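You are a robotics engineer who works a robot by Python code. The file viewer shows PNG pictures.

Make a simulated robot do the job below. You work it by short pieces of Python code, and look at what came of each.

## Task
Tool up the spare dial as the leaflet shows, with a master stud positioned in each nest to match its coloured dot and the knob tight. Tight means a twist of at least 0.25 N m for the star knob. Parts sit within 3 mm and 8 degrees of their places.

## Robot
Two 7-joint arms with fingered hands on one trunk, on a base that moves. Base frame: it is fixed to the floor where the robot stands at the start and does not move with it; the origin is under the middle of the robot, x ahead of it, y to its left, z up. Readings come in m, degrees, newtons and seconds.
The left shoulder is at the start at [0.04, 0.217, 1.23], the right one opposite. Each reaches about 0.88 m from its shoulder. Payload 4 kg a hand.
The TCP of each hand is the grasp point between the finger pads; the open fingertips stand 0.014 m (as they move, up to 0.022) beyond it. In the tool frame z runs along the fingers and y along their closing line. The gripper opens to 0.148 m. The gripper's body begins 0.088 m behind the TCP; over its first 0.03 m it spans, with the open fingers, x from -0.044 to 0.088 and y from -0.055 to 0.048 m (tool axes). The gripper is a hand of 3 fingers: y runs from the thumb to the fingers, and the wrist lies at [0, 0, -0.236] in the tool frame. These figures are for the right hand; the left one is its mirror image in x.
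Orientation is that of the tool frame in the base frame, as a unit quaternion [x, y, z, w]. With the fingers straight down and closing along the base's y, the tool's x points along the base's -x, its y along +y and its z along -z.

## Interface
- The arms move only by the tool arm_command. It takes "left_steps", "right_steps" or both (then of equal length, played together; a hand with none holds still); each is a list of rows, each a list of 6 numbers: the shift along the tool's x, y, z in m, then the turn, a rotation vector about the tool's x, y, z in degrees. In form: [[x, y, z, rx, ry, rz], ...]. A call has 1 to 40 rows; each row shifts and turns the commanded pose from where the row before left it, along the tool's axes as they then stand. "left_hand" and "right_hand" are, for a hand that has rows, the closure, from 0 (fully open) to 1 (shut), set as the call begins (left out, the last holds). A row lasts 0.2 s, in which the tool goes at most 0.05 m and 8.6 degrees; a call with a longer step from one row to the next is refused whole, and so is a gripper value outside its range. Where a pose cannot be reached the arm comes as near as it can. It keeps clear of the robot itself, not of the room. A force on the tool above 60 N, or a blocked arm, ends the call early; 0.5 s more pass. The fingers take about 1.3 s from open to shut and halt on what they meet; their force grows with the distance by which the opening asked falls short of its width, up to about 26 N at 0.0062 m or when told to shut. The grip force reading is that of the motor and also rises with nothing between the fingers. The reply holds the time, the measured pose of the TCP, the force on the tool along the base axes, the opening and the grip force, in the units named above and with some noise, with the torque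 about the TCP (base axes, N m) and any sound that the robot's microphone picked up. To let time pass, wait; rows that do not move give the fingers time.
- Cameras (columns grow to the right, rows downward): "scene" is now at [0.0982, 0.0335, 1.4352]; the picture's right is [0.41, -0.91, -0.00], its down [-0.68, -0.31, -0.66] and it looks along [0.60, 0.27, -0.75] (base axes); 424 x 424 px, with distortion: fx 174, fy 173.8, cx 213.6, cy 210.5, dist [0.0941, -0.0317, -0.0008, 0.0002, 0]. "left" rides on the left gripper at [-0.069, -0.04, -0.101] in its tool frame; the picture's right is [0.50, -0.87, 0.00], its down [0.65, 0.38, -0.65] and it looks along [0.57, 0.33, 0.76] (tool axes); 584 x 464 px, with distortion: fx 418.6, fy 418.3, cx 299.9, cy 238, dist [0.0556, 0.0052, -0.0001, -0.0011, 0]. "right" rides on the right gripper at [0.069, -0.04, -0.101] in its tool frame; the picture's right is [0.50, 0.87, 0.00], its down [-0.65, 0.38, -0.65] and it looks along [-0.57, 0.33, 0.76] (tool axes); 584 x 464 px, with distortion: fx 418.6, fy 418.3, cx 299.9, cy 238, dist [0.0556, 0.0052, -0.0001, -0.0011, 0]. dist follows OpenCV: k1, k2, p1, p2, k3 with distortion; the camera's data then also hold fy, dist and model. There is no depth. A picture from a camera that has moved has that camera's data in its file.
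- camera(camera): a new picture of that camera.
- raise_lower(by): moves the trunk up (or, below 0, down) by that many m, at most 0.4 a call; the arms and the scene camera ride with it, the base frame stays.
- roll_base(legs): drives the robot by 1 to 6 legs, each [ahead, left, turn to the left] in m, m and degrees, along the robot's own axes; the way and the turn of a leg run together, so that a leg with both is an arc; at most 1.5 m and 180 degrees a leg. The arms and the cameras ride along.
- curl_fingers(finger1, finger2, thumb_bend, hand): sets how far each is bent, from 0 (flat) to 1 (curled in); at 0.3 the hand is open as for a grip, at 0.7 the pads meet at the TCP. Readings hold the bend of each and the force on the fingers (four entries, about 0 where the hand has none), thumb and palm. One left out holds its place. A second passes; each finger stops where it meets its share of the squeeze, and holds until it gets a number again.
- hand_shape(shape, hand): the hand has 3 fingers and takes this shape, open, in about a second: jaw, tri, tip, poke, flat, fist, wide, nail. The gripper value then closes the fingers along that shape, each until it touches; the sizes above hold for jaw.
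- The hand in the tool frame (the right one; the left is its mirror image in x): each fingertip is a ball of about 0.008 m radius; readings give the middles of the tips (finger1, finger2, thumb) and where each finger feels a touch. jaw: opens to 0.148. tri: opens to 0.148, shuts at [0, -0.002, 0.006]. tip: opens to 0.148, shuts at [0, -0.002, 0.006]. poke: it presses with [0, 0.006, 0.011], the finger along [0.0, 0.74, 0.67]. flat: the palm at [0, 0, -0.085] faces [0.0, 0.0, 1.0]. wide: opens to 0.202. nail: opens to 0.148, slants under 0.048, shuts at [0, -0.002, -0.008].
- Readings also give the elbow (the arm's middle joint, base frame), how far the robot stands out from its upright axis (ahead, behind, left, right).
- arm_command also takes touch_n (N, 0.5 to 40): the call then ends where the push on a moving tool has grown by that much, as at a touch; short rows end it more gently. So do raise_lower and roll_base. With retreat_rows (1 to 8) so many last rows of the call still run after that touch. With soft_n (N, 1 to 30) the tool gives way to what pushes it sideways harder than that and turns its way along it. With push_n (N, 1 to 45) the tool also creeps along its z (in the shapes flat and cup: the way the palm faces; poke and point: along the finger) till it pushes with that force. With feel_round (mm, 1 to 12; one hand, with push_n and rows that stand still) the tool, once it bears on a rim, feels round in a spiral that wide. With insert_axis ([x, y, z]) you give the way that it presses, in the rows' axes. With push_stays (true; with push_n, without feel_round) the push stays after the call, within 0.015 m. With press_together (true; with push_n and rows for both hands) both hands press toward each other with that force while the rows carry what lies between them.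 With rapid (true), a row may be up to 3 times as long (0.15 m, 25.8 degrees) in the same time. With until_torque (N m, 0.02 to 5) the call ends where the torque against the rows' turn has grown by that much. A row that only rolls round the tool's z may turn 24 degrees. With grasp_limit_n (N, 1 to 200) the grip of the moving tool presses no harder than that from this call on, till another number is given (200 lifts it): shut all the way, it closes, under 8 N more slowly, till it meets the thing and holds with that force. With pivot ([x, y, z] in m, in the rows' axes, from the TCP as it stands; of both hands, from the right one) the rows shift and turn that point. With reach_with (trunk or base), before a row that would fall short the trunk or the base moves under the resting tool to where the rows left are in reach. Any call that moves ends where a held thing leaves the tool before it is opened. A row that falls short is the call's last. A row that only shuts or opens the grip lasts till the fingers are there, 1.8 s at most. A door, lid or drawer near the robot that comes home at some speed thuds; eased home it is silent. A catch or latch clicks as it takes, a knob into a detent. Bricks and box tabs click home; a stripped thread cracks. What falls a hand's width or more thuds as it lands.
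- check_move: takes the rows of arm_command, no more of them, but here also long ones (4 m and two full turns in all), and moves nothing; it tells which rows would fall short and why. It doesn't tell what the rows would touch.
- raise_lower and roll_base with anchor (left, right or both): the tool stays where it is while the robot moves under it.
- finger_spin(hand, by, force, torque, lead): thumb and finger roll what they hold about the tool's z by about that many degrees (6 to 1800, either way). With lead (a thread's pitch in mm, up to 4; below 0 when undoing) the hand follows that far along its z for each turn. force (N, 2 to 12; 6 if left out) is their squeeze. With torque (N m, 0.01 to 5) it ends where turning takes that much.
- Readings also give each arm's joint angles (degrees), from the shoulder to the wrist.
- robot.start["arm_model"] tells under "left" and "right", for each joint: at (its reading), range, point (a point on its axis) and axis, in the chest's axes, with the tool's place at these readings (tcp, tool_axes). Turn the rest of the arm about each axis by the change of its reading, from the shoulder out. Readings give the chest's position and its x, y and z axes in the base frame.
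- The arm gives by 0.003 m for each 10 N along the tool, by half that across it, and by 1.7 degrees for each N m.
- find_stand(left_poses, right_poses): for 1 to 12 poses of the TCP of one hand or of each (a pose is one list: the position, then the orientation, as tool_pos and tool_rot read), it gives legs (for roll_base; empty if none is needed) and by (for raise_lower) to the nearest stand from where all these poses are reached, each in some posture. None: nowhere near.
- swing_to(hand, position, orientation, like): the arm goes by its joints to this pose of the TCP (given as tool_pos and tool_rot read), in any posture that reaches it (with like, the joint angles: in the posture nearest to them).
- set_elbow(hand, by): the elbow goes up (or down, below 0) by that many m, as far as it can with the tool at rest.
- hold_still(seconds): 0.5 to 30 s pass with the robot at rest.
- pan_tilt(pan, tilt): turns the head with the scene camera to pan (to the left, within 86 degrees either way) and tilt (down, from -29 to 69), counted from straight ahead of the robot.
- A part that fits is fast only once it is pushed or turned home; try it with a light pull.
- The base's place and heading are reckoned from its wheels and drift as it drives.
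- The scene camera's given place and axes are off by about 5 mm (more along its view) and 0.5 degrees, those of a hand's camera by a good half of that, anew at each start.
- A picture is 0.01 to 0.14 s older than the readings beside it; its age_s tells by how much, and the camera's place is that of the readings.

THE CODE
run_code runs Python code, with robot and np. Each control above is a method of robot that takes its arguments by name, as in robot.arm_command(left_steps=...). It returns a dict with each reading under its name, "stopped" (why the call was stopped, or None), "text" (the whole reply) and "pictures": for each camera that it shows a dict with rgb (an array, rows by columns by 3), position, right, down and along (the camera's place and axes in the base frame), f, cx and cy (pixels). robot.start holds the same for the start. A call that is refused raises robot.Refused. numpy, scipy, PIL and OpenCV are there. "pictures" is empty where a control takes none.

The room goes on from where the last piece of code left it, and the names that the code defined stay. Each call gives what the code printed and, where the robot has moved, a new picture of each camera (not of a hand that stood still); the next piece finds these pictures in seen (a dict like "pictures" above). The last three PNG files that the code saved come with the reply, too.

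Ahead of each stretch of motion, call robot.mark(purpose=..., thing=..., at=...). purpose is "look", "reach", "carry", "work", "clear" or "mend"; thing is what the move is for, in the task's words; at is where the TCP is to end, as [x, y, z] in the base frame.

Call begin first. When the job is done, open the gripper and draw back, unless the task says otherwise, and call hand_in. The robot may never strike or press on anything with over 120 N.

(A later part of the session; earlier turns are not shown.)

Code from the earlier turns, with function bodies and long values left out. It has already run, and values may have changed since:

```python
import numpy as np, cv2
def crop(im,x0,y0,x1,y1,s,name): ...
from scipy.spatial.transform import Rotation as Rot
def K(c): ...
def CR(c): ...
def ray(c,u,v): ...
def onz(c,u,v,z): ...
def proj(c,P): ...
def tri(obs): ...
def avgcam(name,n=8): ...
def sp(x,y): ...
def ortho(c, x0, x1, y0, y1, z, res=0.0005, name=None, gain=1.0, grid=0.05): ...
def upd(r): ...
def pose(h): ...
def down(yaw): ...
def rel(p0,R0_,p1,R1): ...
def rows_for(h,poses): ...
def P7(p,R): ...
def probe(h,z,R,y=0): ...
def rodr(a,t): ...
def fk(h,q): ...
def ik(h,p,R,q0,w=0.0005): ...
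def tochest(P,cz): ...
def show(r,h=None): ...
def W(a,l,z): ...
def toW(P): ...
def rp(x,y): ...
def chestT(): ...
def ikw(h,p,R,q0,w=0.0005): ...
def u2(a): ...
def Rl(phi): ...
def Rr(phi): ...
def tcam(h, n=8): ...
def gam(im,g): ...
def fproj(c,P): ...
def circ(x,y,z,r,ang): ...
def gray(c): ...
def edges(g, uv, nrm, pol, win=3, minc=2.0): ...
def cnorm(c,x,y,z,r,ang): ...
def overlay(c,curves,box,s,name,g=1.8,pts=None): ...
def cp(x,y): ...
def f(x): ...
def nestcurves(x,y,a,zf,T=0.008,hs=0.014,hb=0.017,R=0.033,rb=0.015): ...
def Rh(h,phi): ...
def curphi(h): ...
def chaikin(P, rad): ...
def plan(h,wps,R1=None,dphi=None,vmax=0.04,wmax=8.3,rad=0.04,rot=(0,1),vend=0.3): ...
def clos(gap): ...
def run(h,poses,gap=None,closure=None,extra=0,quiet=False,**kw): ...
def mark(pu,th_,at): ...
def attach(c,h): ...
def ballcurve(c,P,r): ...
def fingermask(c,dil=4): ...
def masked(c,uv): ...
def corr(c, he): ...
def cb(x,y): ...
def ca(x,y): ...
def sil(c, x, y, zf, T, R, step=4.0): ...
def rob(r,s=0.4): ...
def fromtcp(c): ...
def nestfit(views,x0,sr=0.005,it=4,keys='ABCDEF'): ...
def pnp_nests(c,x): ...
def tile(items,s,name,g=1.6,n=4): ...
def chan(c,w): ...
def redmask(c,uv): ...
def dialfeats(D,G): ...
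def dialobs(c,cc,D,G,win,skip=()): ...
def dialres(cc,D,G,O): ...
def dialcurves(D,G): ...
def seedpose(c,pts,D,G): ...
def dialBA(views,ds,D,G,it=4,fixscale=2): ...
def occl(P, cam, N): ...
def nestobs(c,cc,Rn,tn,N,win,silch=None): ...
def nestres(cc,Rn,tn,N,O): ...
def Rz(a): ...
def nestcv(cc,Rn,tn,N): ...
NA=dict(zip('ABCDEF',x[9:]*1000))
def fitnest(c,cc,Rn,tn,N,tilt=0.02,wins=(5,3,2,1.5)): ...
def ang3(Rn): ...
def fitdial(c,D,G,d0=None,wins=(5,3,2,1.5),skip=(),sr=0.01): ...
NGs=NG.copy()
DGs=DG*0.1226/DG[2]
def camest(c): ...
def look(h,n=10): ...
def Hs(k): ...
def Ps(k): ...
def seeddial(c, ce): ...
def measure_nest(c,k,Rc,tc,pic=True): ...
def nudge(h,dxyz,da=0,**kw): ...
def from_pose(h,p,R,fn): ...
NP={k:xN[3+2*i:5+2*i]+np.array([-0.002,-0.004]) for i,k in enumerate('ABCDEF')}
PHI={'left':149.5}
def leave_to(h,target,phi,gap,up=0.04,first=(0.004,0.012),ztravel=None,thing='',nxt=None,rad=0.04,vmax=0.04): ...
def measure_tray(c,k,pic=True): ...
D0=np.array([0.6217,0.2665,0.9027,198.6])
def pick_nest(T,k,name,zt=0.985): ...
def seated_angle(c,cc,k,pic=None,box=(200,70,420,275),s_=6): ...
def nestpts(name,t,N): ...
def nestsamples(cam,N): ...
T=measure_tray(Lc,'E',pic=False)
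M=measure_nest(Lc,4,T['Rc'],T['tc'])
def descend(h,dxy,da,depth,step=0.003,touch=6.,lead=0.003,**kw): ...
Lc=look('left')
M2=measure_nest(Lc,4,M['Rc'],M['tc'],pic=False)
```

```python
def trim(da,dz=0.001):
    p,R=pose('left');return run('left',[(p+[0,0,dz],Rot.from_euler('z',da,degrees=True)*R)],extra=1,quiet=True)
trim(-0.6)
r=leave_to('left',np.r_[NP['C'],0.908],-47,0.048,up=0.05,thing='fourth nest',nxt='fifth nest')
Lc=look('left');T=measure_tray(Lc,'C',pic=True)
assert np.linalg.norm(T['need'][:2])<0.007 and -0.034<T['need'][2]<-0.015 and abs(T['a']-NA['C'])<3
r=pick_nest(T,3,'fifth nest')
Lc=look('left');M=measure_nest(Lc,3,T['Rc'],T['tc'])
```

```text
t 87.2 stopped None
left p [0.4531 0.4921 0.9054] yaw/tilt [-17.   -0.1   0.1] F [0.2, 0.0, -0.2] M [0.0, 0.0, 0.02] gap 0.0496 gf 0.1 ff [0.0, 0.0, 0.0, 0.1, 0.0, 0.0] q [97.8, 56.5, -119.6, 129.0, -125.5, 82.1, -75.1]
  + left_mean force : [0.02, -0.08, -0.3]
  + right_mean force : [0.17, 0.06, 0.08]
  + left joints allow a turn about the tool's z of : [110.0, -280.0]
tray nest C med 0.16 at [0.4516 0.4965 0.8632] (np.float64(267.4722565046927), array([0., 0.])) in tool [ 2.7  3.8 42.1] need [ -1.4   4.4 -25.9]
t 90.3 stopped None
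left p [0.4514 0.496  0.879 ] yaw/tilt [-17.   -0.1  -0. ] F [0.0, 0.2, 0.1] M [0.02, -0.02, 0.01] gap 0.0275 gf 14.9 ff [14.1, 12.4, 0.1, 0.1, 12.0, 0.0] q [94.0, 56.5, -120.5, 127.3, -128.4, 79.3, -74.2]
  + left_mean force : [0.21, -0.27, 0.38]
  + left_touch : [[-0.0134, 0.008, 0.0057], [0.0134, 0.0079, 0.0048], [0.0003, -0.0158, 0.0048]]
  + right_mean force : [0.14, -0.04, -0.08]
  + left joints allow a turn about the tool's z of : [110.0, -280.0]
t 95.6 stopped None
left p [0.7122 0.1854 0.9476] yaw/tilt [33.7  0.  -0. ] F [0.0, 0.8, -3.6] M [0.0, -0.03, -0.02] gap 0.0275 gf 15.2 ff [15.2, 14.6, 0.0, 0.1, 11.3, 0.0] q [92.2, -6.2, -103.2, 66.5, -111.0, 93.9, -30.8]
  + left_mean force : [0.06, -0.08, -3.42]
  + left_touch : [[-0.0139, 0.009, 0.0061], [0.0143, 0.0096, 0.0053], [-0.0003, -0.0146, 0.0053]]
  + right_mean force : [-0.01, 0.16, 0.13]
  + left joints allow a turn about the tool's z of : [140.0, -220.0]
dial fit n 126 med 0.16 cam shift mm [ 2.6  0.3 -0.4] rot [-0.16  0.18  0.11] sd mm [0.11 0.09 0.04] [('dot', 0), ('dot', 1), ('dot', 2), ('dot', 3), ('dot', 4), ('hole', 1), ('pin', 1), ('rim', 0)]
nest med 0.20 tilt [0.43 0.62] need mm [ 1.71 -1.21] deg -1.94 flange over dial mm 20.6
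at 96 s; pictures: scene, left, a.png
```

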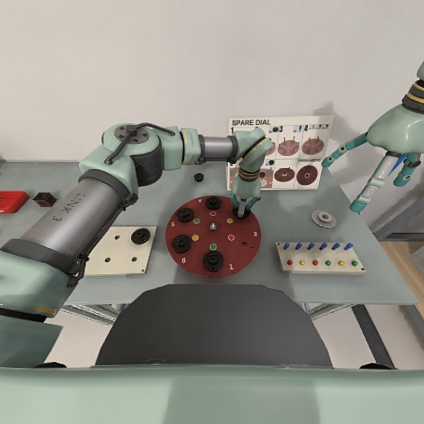

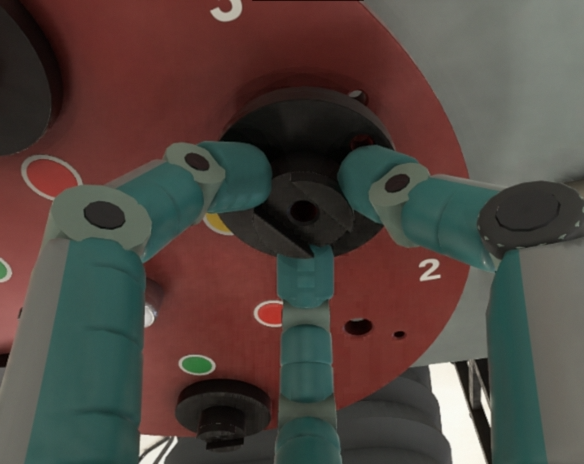

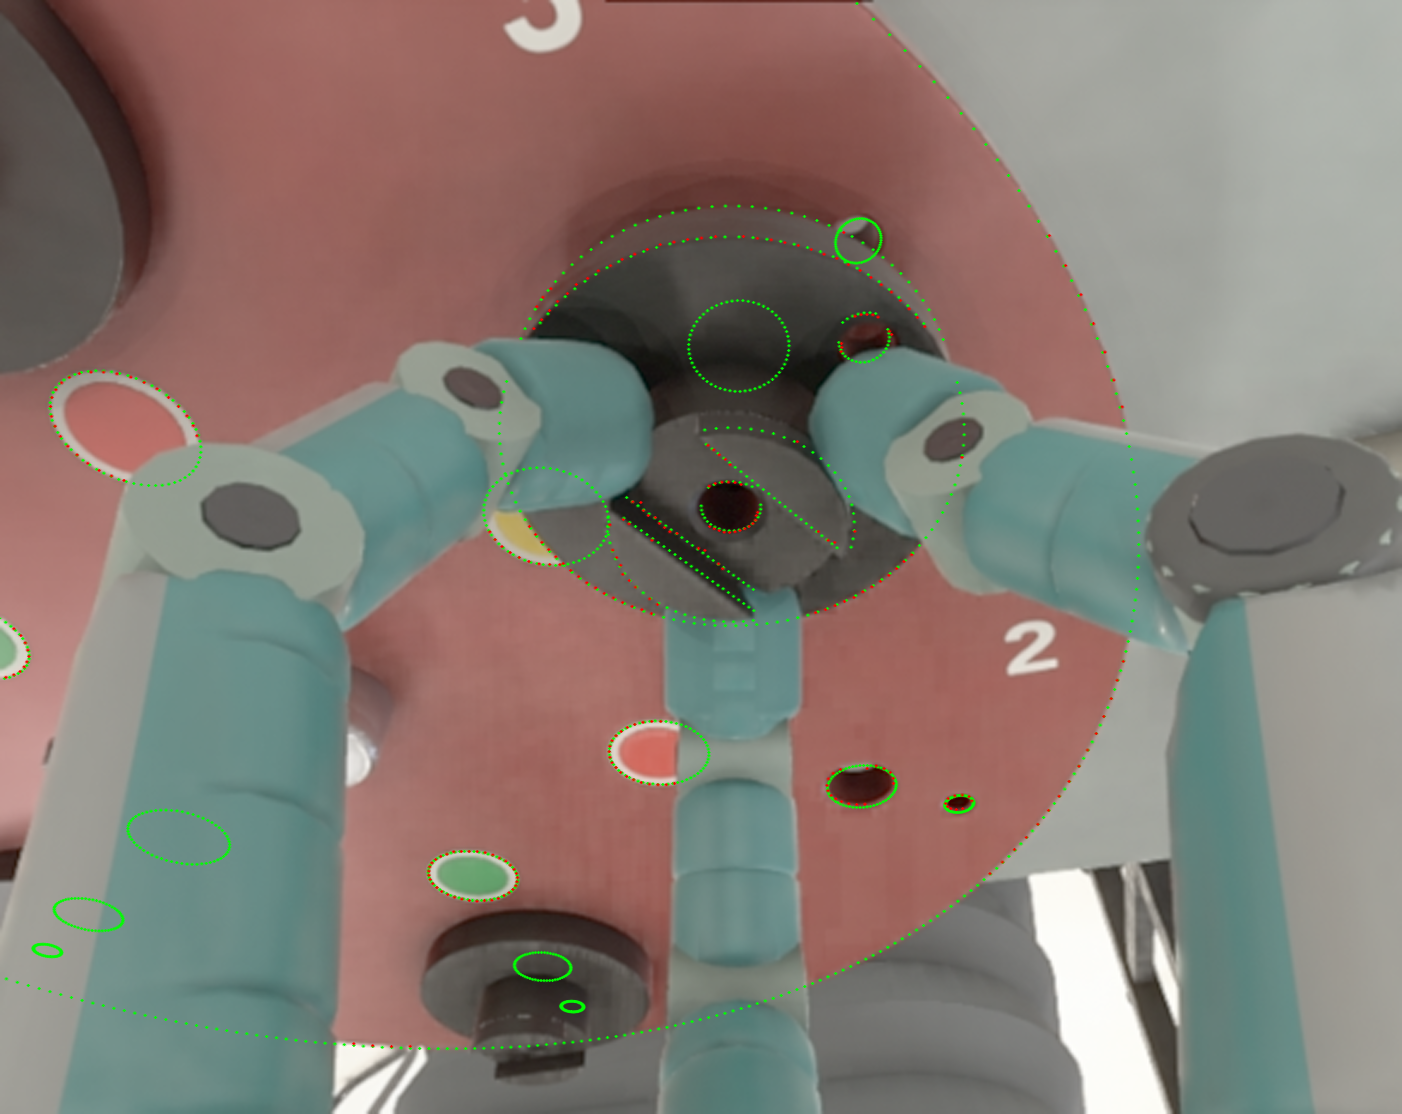

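```python
def refit_nest(c,cc,Rn,tn,k,pic='a.png'):
    best=None
    for da in (-2,0,2):
        for dv in ((0,0),(0.0007,0),(-0.0007,0),(0,0.0007),(0,-0.0007)):
            R_,t_,m,O=fitnest(c,cc,Rz(da)@Rn,tn+np.r_[dv,0],NGs,tilt=0.004,wins=(3,2,1.5))
            res=nestres(cc,R_,t_,NGs,O);sc_=np.exp(-(res/0.2)**2).sum()
            if best is None or sc_>best[0]: best=(sc_,R_,t_,m,O)
    sc_,Rn,tn,m,O=best
    sp_=tn+Rn@np.array([0,0,-0.015]);a,tl=ang3(Rn);da=(D0[3]+60*(k-1)-a+180)%360-180
    print('refit score %.0f med %.2f'%(sc_,m),'tilt',tl,'need mm',((Hs(k)-sp_[:2])*1000).round(2),'deg %.2f'%da,'h %.1f'%((tn[2]-NGs[1]-D0[2])*1000))
    if pic: overlay(cc,nestcv(cc,Rn,tn,NGs),(200,70,420,275),6,pic,g=2.4,pts=np.concatenate([o[2] for o in O]))
    return dict(dxy=Hs(k)-sp_[:2],da=da,h=tn[2]-NGs[1]-D0[2],Rc=CR(cc).T@Rn,tc=CR(cc).T@(tn-cc['position']),cc=cc,Rn=Rn,tn=tn)
M=refit_nest(Lc,M['cc'],M['Rn'],M['tn'],3)
```

```text
refit score 98 med 0.15 tilt [0.12 1.19] need mm [ 1.47 -1.25] deg -0.17 h 20.9
at 96 s; pictures: a.png
```

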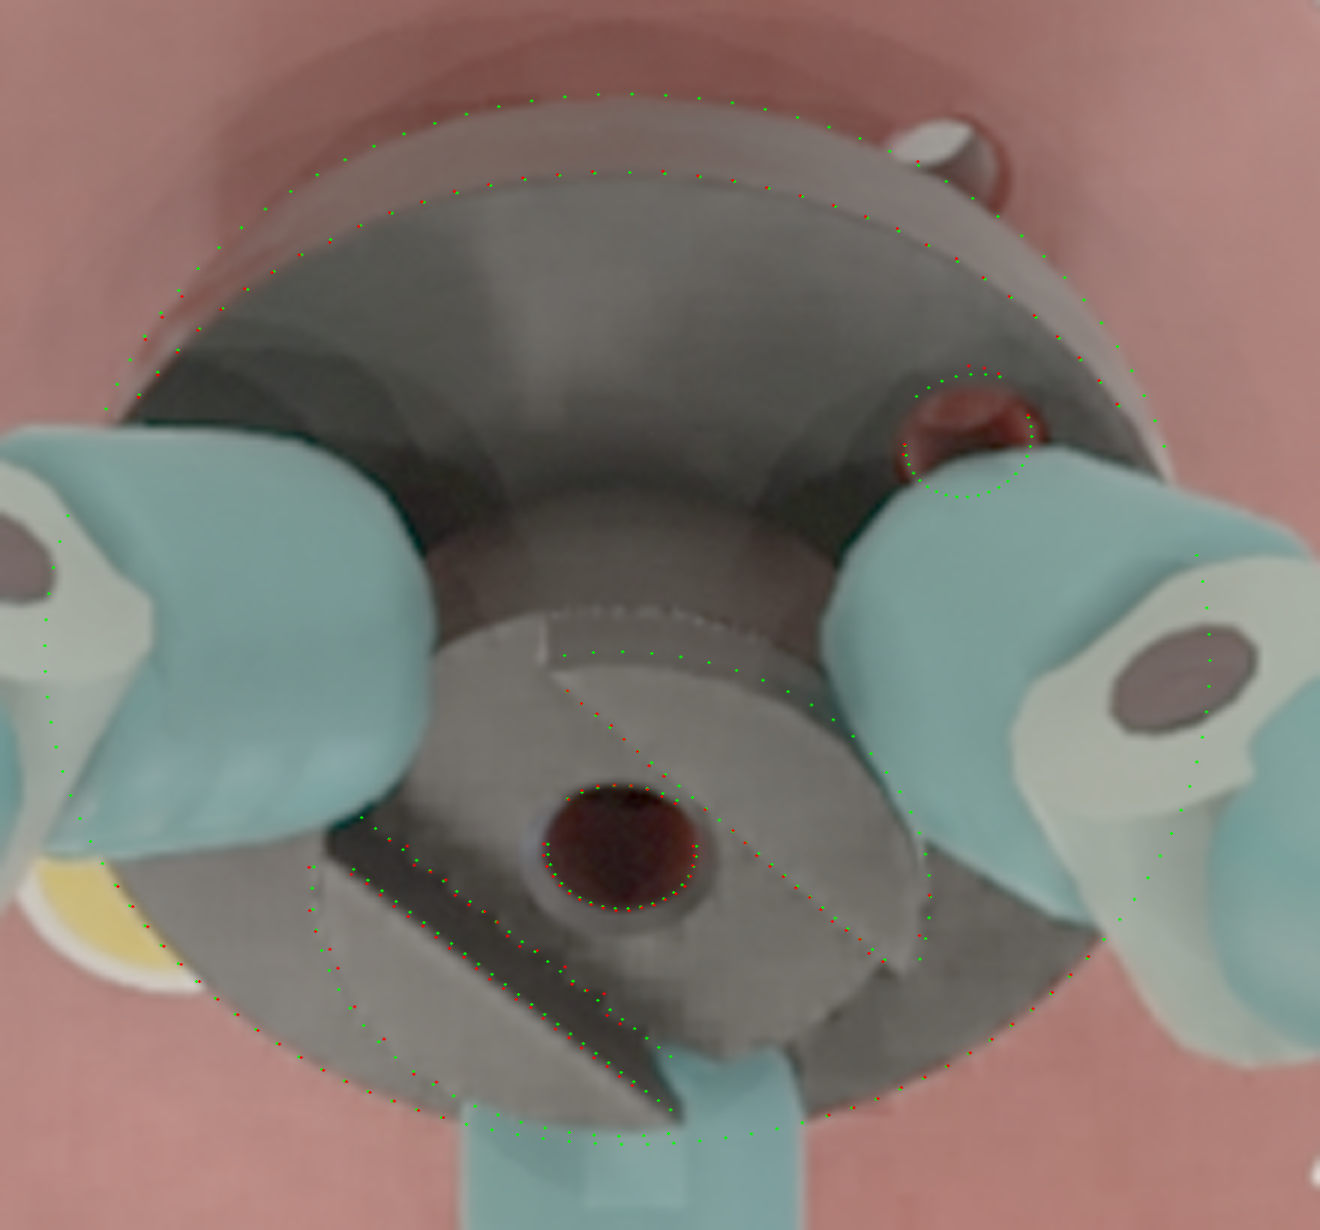

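```python
r=descend('left',M['dxy'],M['da'],M['h']+0.0035,step=0.0028,touch=7)
Lc=look('left');M2=measure_nest(Lc,3,M['Rc'],M['tc'],pic=False);seated_angle(Lc,M2['cc'],3,'a.png')
```

```text
t 97.8 stopped None
left p [0.7126 0.1839 0.9259] yaw/tilt [33.7 -0.2  0.2] F [0.6, -0.9, 2.8] M [0.06, -0.01, -0.02] gap 0.0279 gf 15.9 ff [18.3, 14.7, 0.1, 0.0, 12.3, 0.0] q [90.0, -6.9, -104.1, 64.8, -111.8, 92.1, -30.8]
  + left_touch : [[-0.0144, 0.0083, 0.0066], [0.0144, 0.0087, 0.0051], [-0.0005, -0.0146, 0.0042]]
  + left joints allow a turn about the tool's z of : [140.0, -220.0]
dial fit n 125 med 0.16 cam shift mm [2.4 0.5 0.6] rot [-0.08  0.22  0.06] sd mm [0.09 0.06 0.06] [('dot', 0), ('dot', 1), ('dot', 2), ('dot', 3), ('hole', 1), ('pin', 1), ('rim', 0)]
nest med 0.13 tilt [0.07 0.27] need mm [ 0.04 -0.63] deg 0.34 flange over dial mm 0.5
station 3 angle off -0.17 shift mm [-0.39  0.59] {'s+': -0.84, 's-': -0.14, 'f-': -0.77} med 0.20
at 98 s; pictures: scene, left, a.png
```

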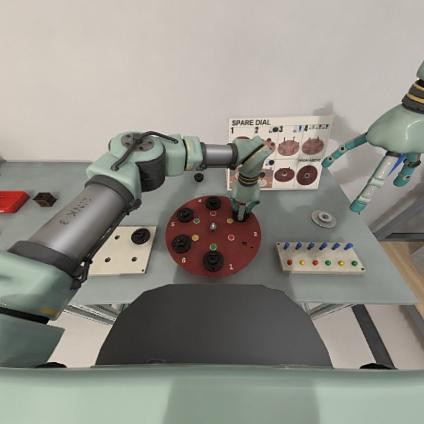

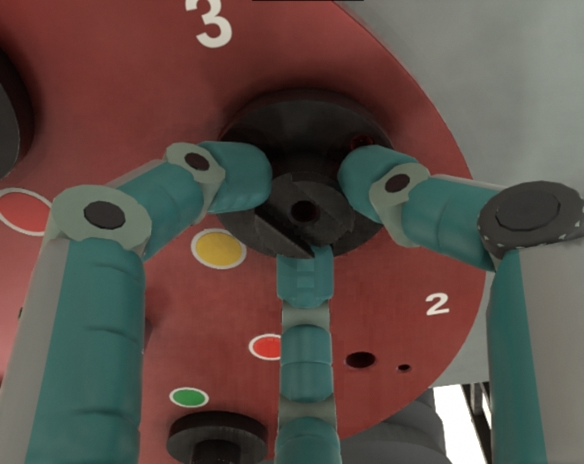

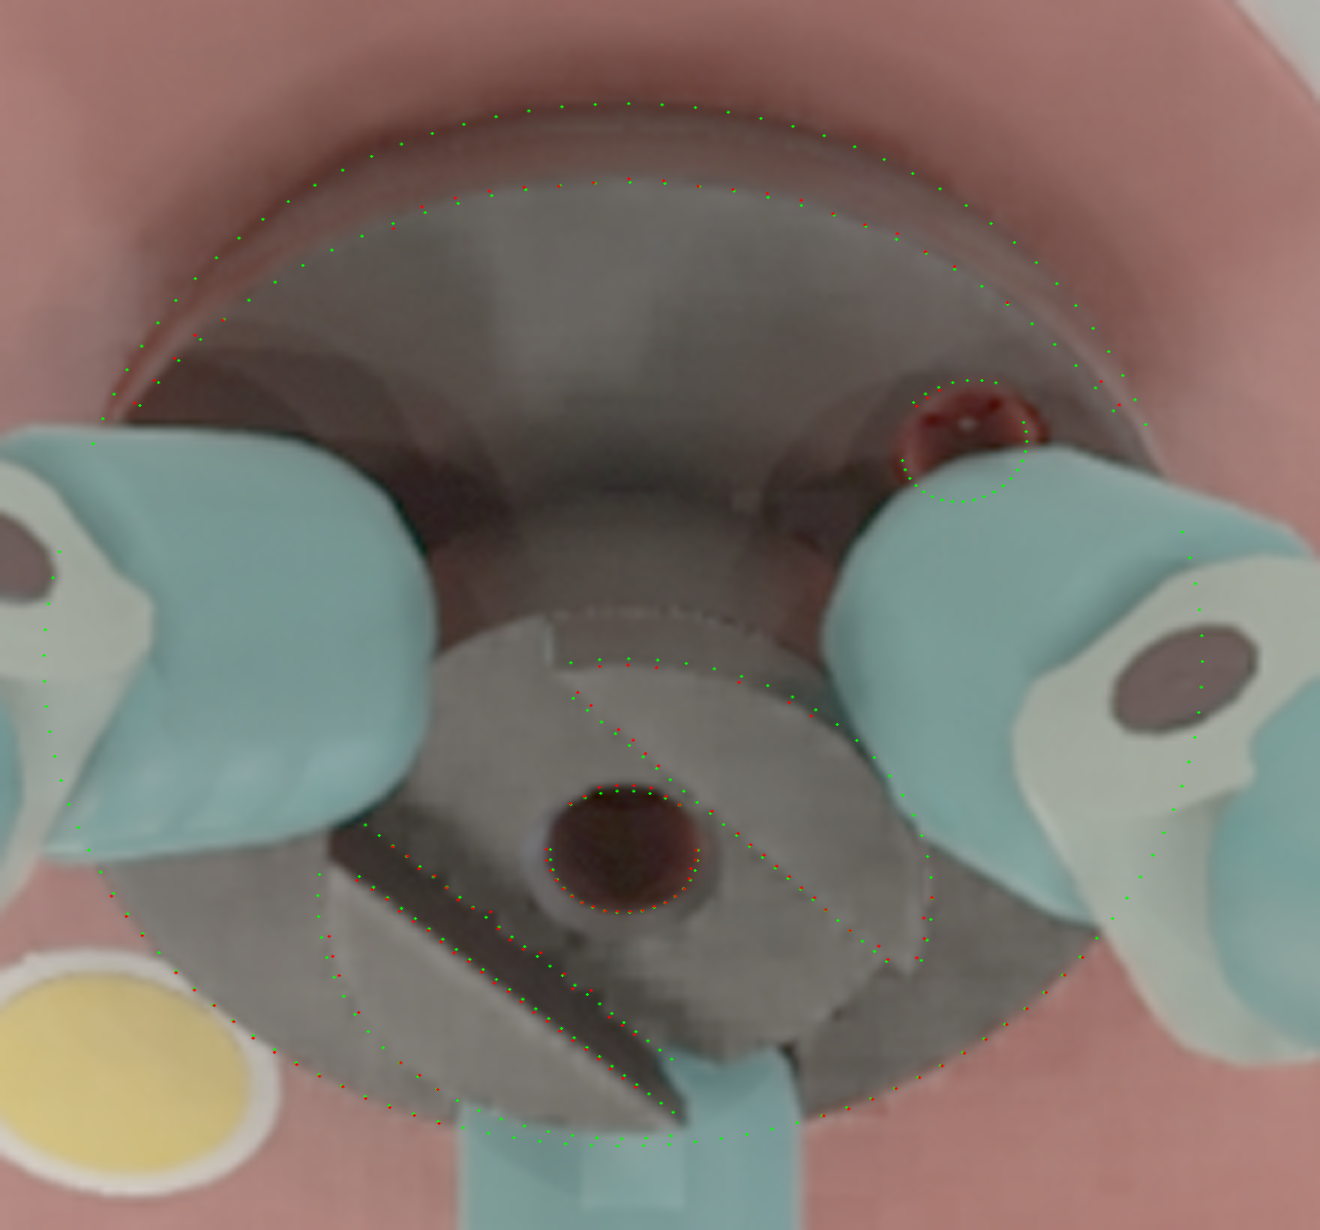

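```python
r=leave_to('left',np.r_[NP['F'],0.908],-77,0.048,up=0.05,thing='fifth nest',nxt='sixth nest')
Lc=look('left');T=measure_tray(Lc,'F',pic=True)
assert np.linalg.norm(T['need'][:2])<0.007 and -0.034<T['need'][2]<-0.015 and abs(T['a']-NA['F'])<3
r=pick_nest(T,2,'sixth nest',zt=0.99)
Lc=look('left');M=measure_nest(Lc,2,T['Rc'],T['tc']);M=refit_nest(Lc,M['cc'],M['Rn'],M['tn'],2,'b.png')
```

```text
t 104.9 stopped None
left p [0.5347 0.5236 0.9066] yaw/tilt [-46.9  -0.1  -0. ] F [-0.1, -0.8, 0.2] M [-0.04, -0.01, -0.01] gap 0.0489 gf 0.0 ff [0.0, 0.0, 0.0, 0.0, 0.0, 0.0] q [99.9, 49.0, -121.1, 109.9, -113.8, 77.1, -117.1]
  + left_mean force : [-0.21, -0.03, -0.21]
  + right_mean force : [-0.19, -0.14, 0.05]
  + left joints allow a turn about the tool's z of : [60.0, -320.0]
tray nest F med 0.14 at [0.5347 0.5247 0.8638] (np.float64(238.07809306463577), array([0.01, 0.02])) in tool [ 0.4  0.9 42.5] need [  0.4   0.8 -26.3]
t 108.1 stopped None
left p [0.5366 0.5231 0.8794] yaw/tilt [-46.9  -0.1  -0. ] F [0.2, 0.7, 0.5] M [0.02, 0.0, -0.02] gap 0.0282 gf 10.4 ff [8.0, 8.9, 0.0, 0.0, 8.9, 0.1] q [96.3, 48.1, -121.3, 108.0, -115.4, 74.3, -115.9]
  + left_mean force : [0.19, -0.15, -0.12]
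  + left_touch : [[-0.0124, 0.0077, 0.0053], [0.0152, 0.0078, 0.0046], [-0.0004, -0.016, 0.0053]]
  + right_mean force : [0.1, -0.1, 0.09]
  + left joints allow a turn about the tool's z of : [60.0, -320.0]
t 113.0 stopped None
left p [0.5963 0.1472 0.9486] yaw/tilt [-26.5   0.3   0.2] F [0.2, 0.0, -3.2] M [0.01, -0.04, 0.0] gap 0.0288 gf 14.3 ff [10.7, 12.8, 0.1, 0.0, 14.7, 0.1] q [96.0, -3.4, -105.2, 96.0, -111.3, 88.1, -62.4]
  + left_mean force : [0.02, -0.1, -3.3]
  + left_touch : [[-0.0113, 0.0065, 0.0056], [0.0147, 0.0062, 0.0051], [0.0002, -0.0167, 0.004]]
  + right_mean force : [0.04, -0.1, 0.25]
  + left joints allow a turn about the tool's z of : [110.0, -260.0]
dial fit n 126 med 0.15 cam shift mm [ 2.1 -1.7 -0.4] rot [0.23 0.23 0.12] sd mm [0.11 0.08 0.05] [('dot', 0), ('dot', 1), ('dot', 2), ('dot', 3), ('dot', 5), ('rim', 0)]
nest med 0.16 tilt [1.05 0.43] need mm [ 2.44 -0.13] deg -2.15 flange over dial mm 20.9
refit score 103 med 0.10 tilt [0.72 0.7 ] need mm [ 2.5  -0.15] deg -2.01 h 20.9
at 113 s; pictures: scene, left, a.png, b.png
```

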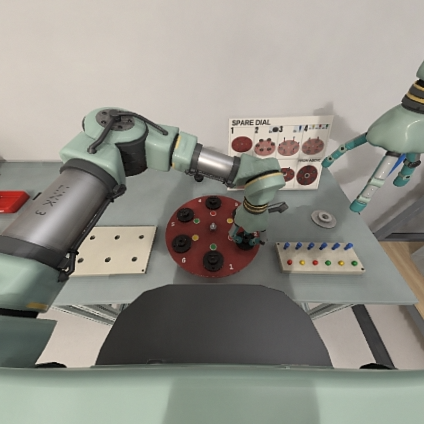

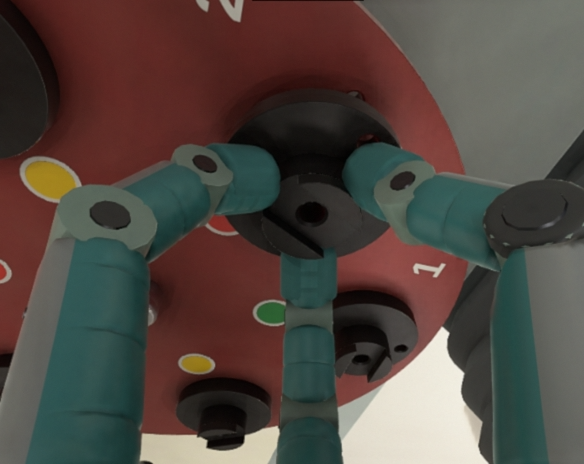

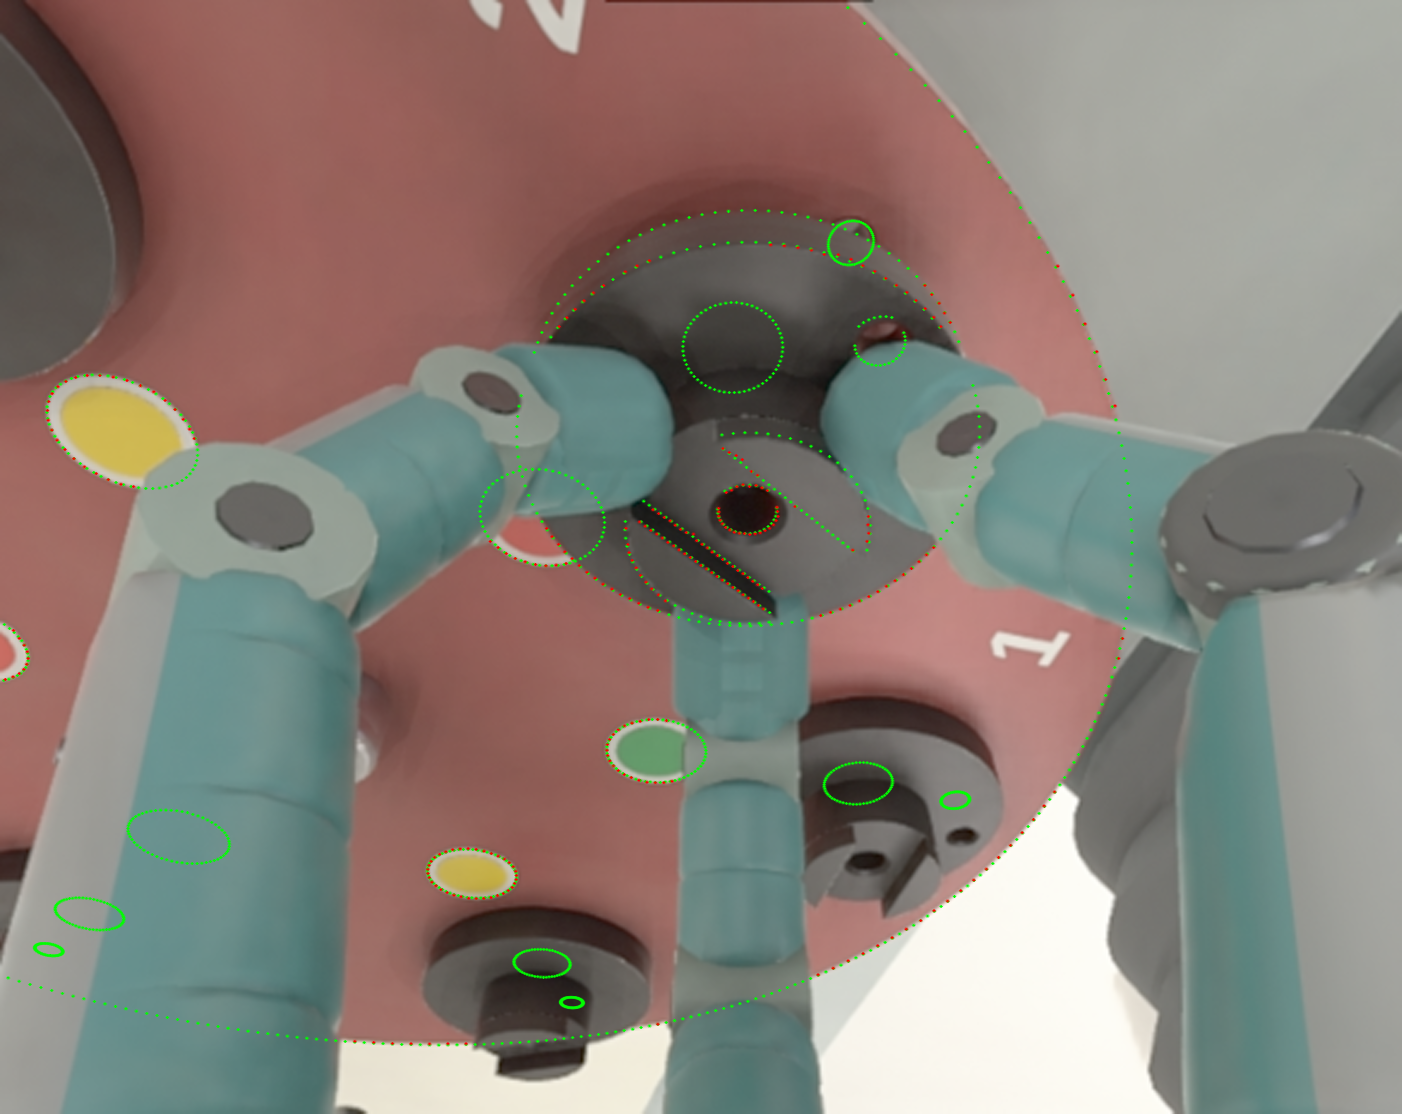

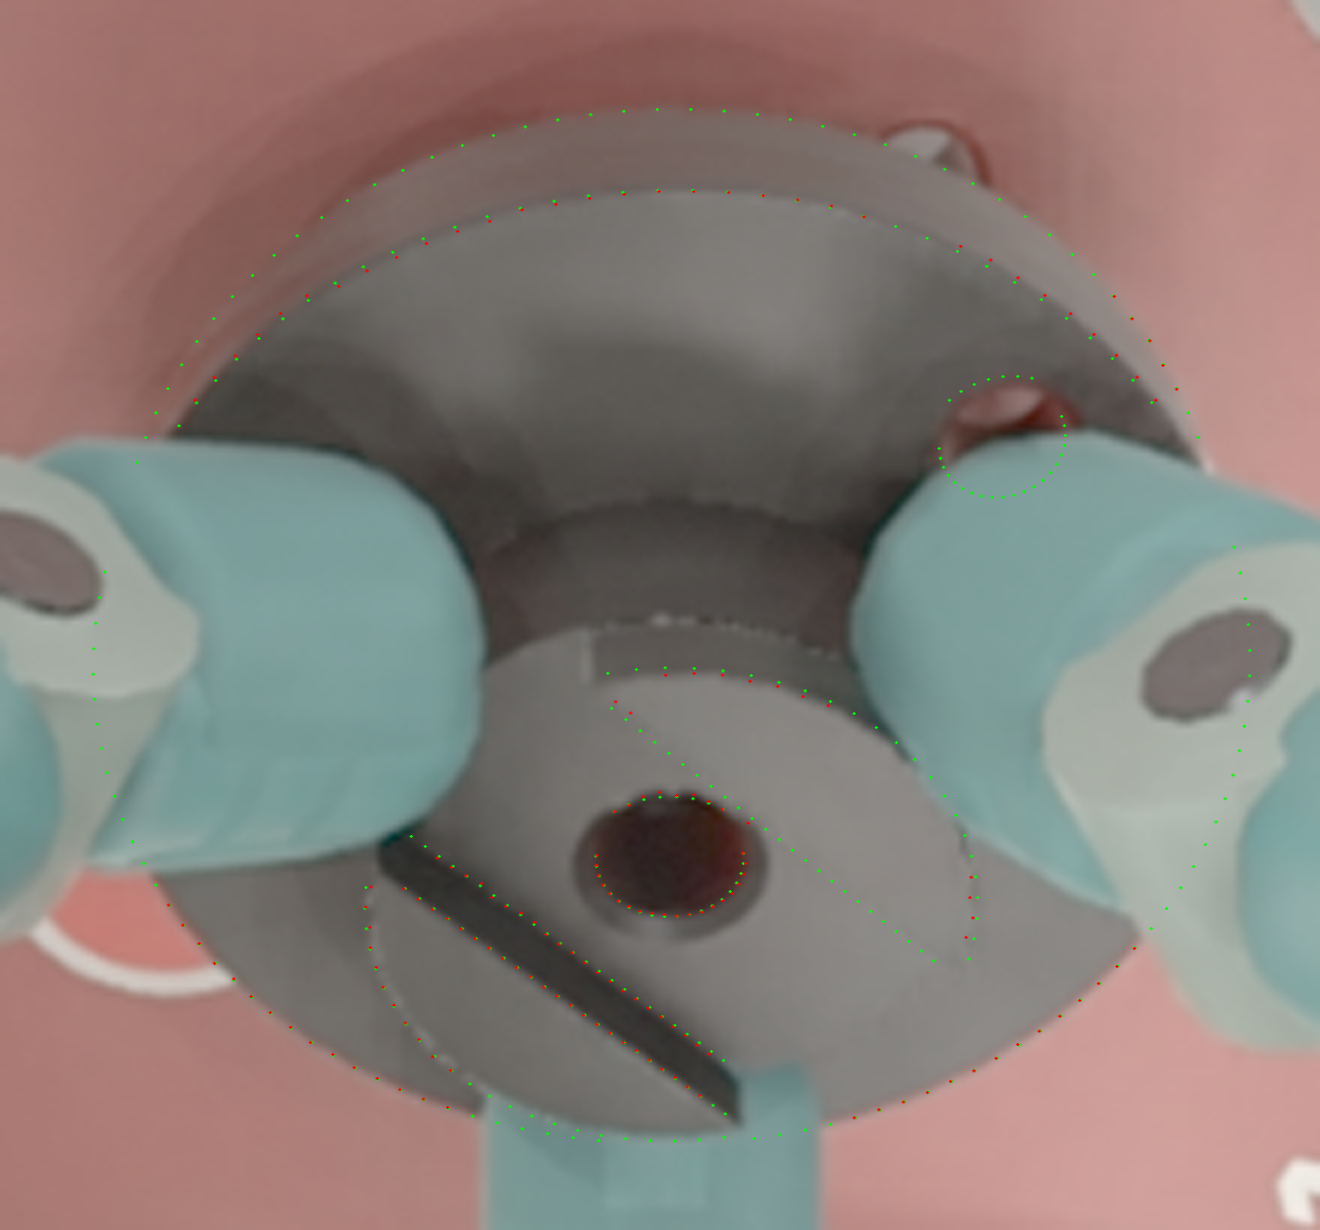

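```python
seated_angle(Lc,M['cc'],1,'b.png',(310,275,440,395),9)
r=descend('left',M['dxy'],M['da'],M['h']+0.0035,step=0.0028,touch=7)
Lc=look('left');M2=measure_nest(Lc,2,M['Rc'],M['tc'],pic=False);seated_angle(Lc,M2['cc'],2,'a.png');seated_angle(Lc,M2['cc'],1)
```

```text
station 1 angle off -2.06 shift mm [-0.16  0.44] {'s+': 0.58, 's-': -3.02, 'f+': 0.46, 'pin': -2.88} med 0.16
t 116.2 stopped stopped in row 11 (left hand): the force on the tool changed by as much as was asked; the commanded pose now lies on the row's line, as far along as the tool got
left p [0.5989 0.1466 0.926 ] yaw/tilt [-28.2   0.3   0.3] F [-0.9, 1.2, -0.3] M [0.03, -0.05, 0.01] gap 0.029 gf 15.1 ff [11.1, 13.7, 0.0, 0.0, 15.5, 0.0] q [94.0, -4.1, -107.1, 94.3, -112.3, 86.4, -64.1]
  + left_touch : [[-0.0116, 0.0055, 0.0058], [0.0148, 0.0069, 0.0051], [0.0008, -0.0171, 0.0037]]
  + left joints allow a turn about the tool's z of : [110.0, -270.0]
  + stopped in row 11 (left hand) : the force on the tool changed by as much as was asked; the commanded pose now lies on the row's line, as far along as the tool got
dial fit n 119 med 0.10 cam shift mm [ 1.7 -0.9  1. ] rot [0.07 0.1  0.07] sd mm [0.08 0.06 0.05] [('dot', 0), ('dot', 1), ('dot', 2), ('dot', 3), ('dot', 5), ('rim', 0)]
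nest med 0.10 tilt [0.17 0.24] need mm [-0.6   0.05] deg 0.57 flange over dial mm 0.7
station 2 angle off -0.12 shift mm [0.46 0.34] {'s-': -0.47, 'f-': -1.1} med 0.21
station 1 angle off -1.07 shift mm [-0.47  0.53] {'s+': 0.63, 's-': -2.65, 'f+': 0.67, 'pin': -2.28} med 0.16
at 116 s; pictures: scene, left, b.png, a.png
```

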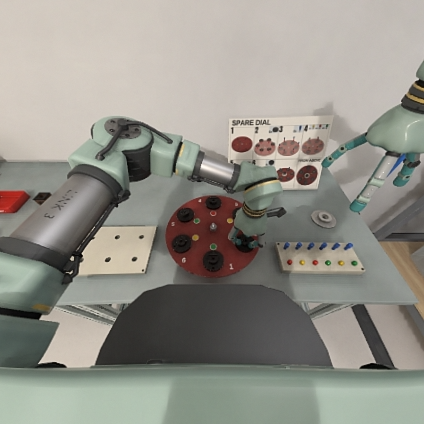

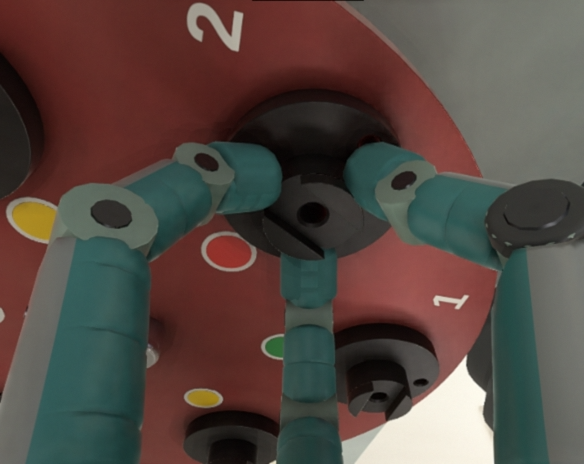

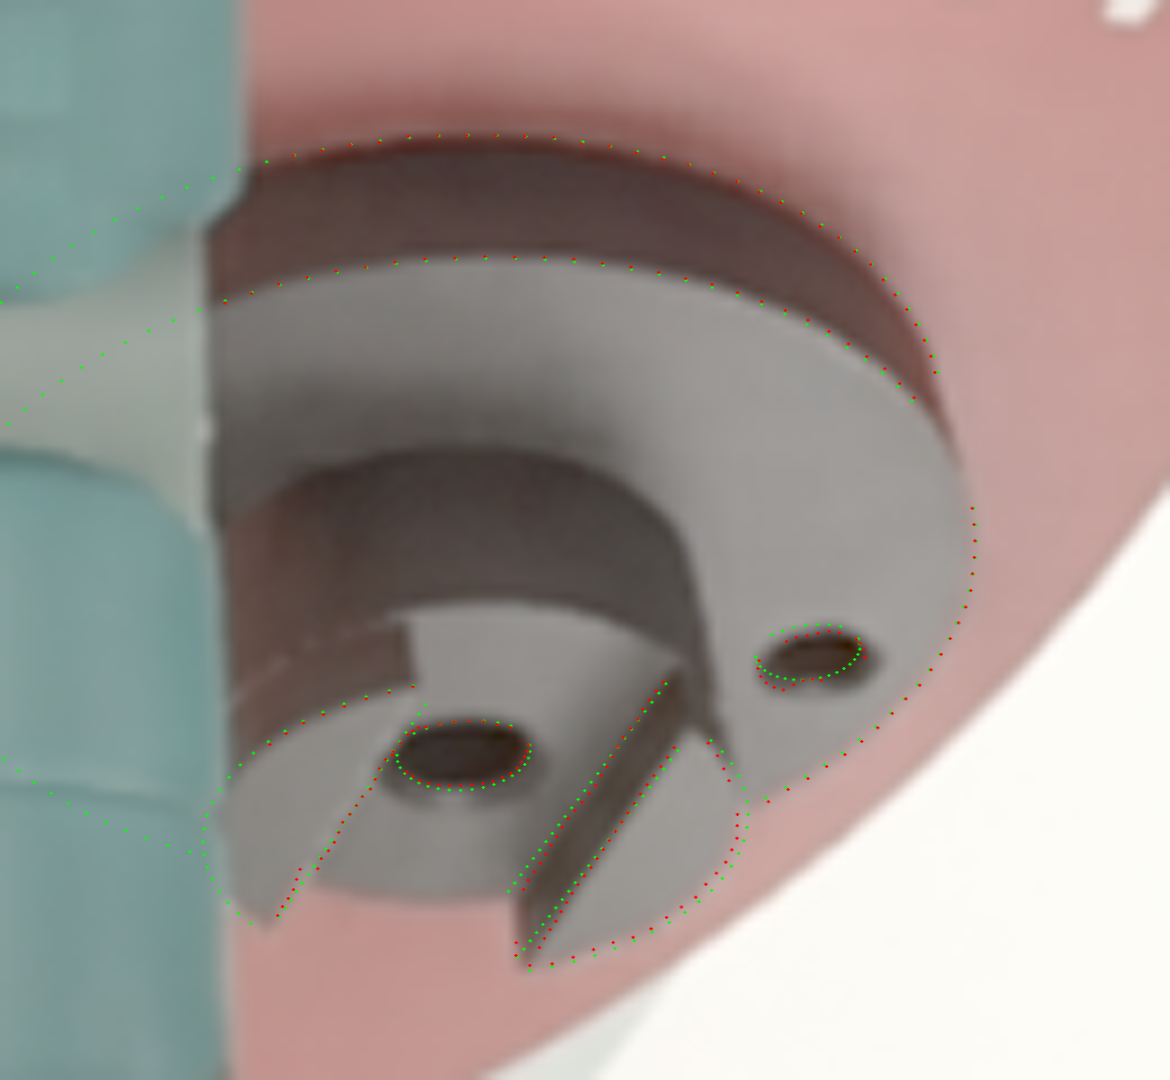

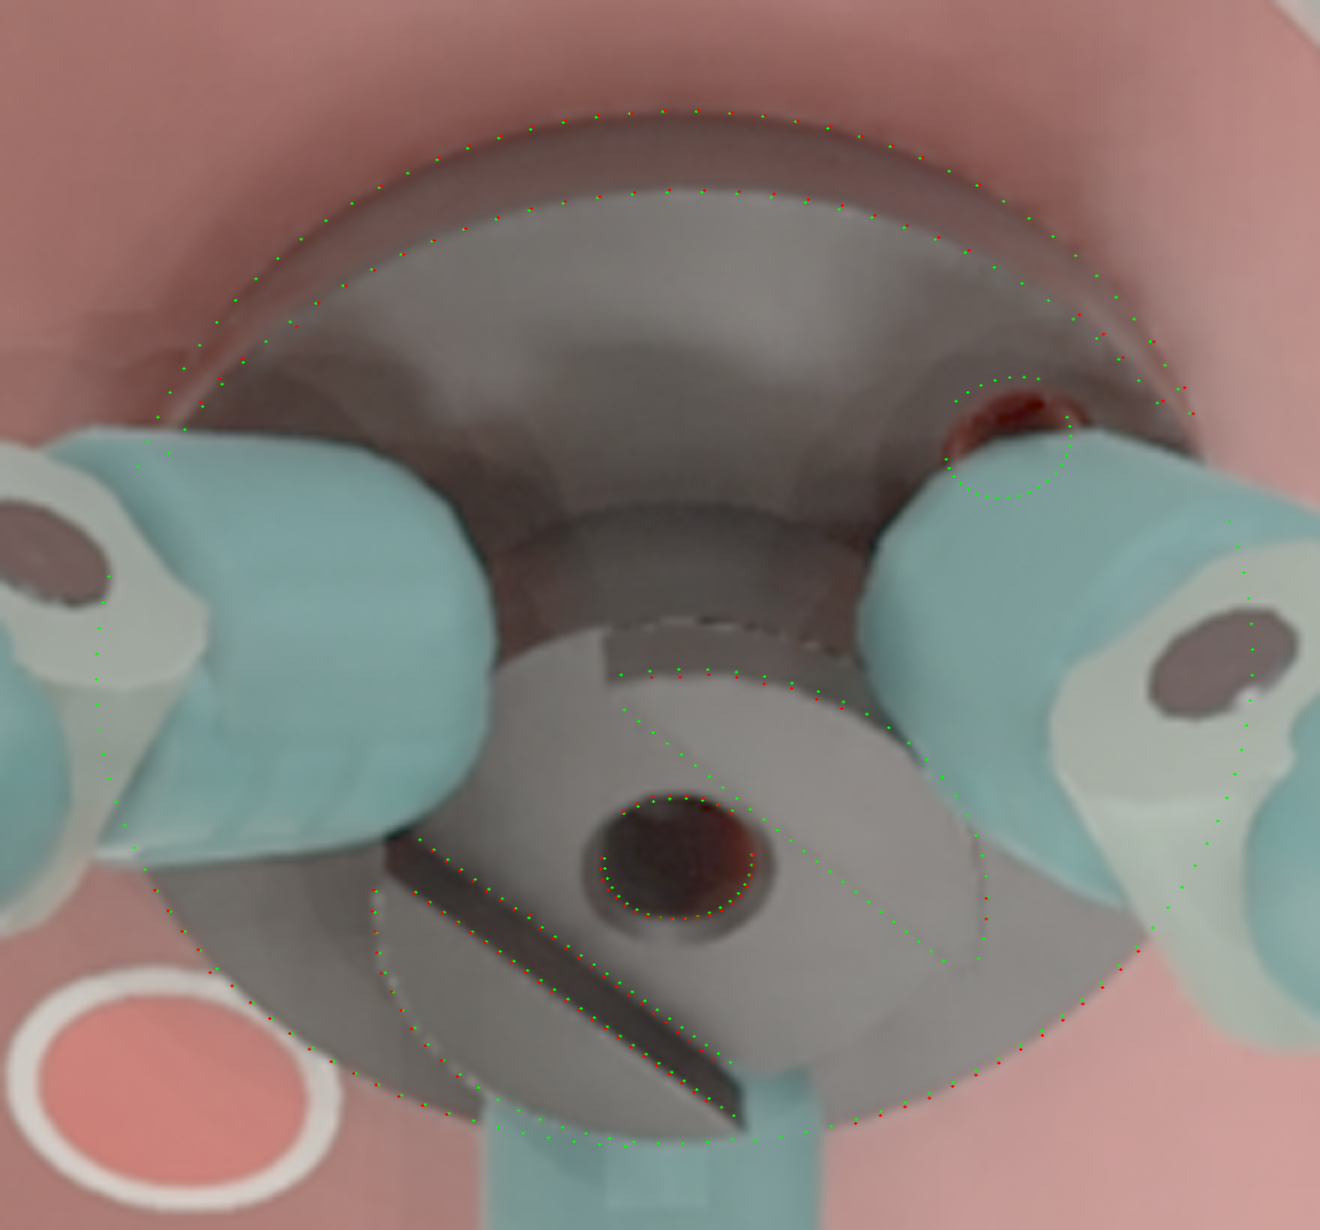

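```python
trim(0.5,0.0)
h='left';p,R=pose(h);mark('clear','sixth nest',[0.464,0.631,1.06])
run(h,[(p,R)],gap=0.05,quiet=True);p,R=pose(h)
poses=[(p+[0,0,z],R) for z in (0.004,0.012)]
poses+=from_pose(h,*poses[-1],lambda:plan(h,[[p[0],p[1],1.0],[0.464,0.631,1.06]],Rl(80),dphi=80-curphi(h),rad=0.06,rot=(0.08,1)))
r=run(h,poses);PHI['left']=80
S2=avgcam('scene');crop(S2['rgb'],160,165,375,285,6,'a.png')
R2=look('right');chan(R2,(1,0,0))
dR,e=seedpose(R2,{('dot',1):(528.7,166.3),('dot',2):(474.3,217.3),('dot',3):(491.7,259)},D0,DGs)
d,m,O,cov=fitdial(R2,D0,DGs,dR);R2c=corr(R2,d);print(m,(R2c['position']-fromtcp(R2)['position'])*1000,fromtcp(R2)['Rt'].T@(R2c['position']-fromtcp(R2)['position'])*1000,np.degrees(d[3:]),np.sqrt(np.diag(cov))*1000)
crop(R2['rgb'],260,0,460,90,7,'b.png')
```

```text
t 124.2 stopped None
left p [0.4628 0.6329 1.0579] yaw/tilt [110.4   0.2  -0. ] F [0.7, 0.5, 0.1] M [-0.01, 0.0, 0.01] gap 0.051 gf 0.0 ff [0.1, 0.0, 0.0, 0.0, 0.0, 0.0] q [111.6, 70.0, -105.2, 109.9, -118.4, 112.8, 4.5]
  + left joints allow a turn about the tool's z of : [180.0, -170.0]
0.08768483838368017 [ 0.1263 -2.2233  6.2792] [ 0.5972 -2.1648 -6.2718] [0.0306 0.0555 0.0793] [0.4555 0.4012 0.281  0.776  0.8437 0.6692]
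at 124 s; pictures: scene, left, a.png, b.png
```

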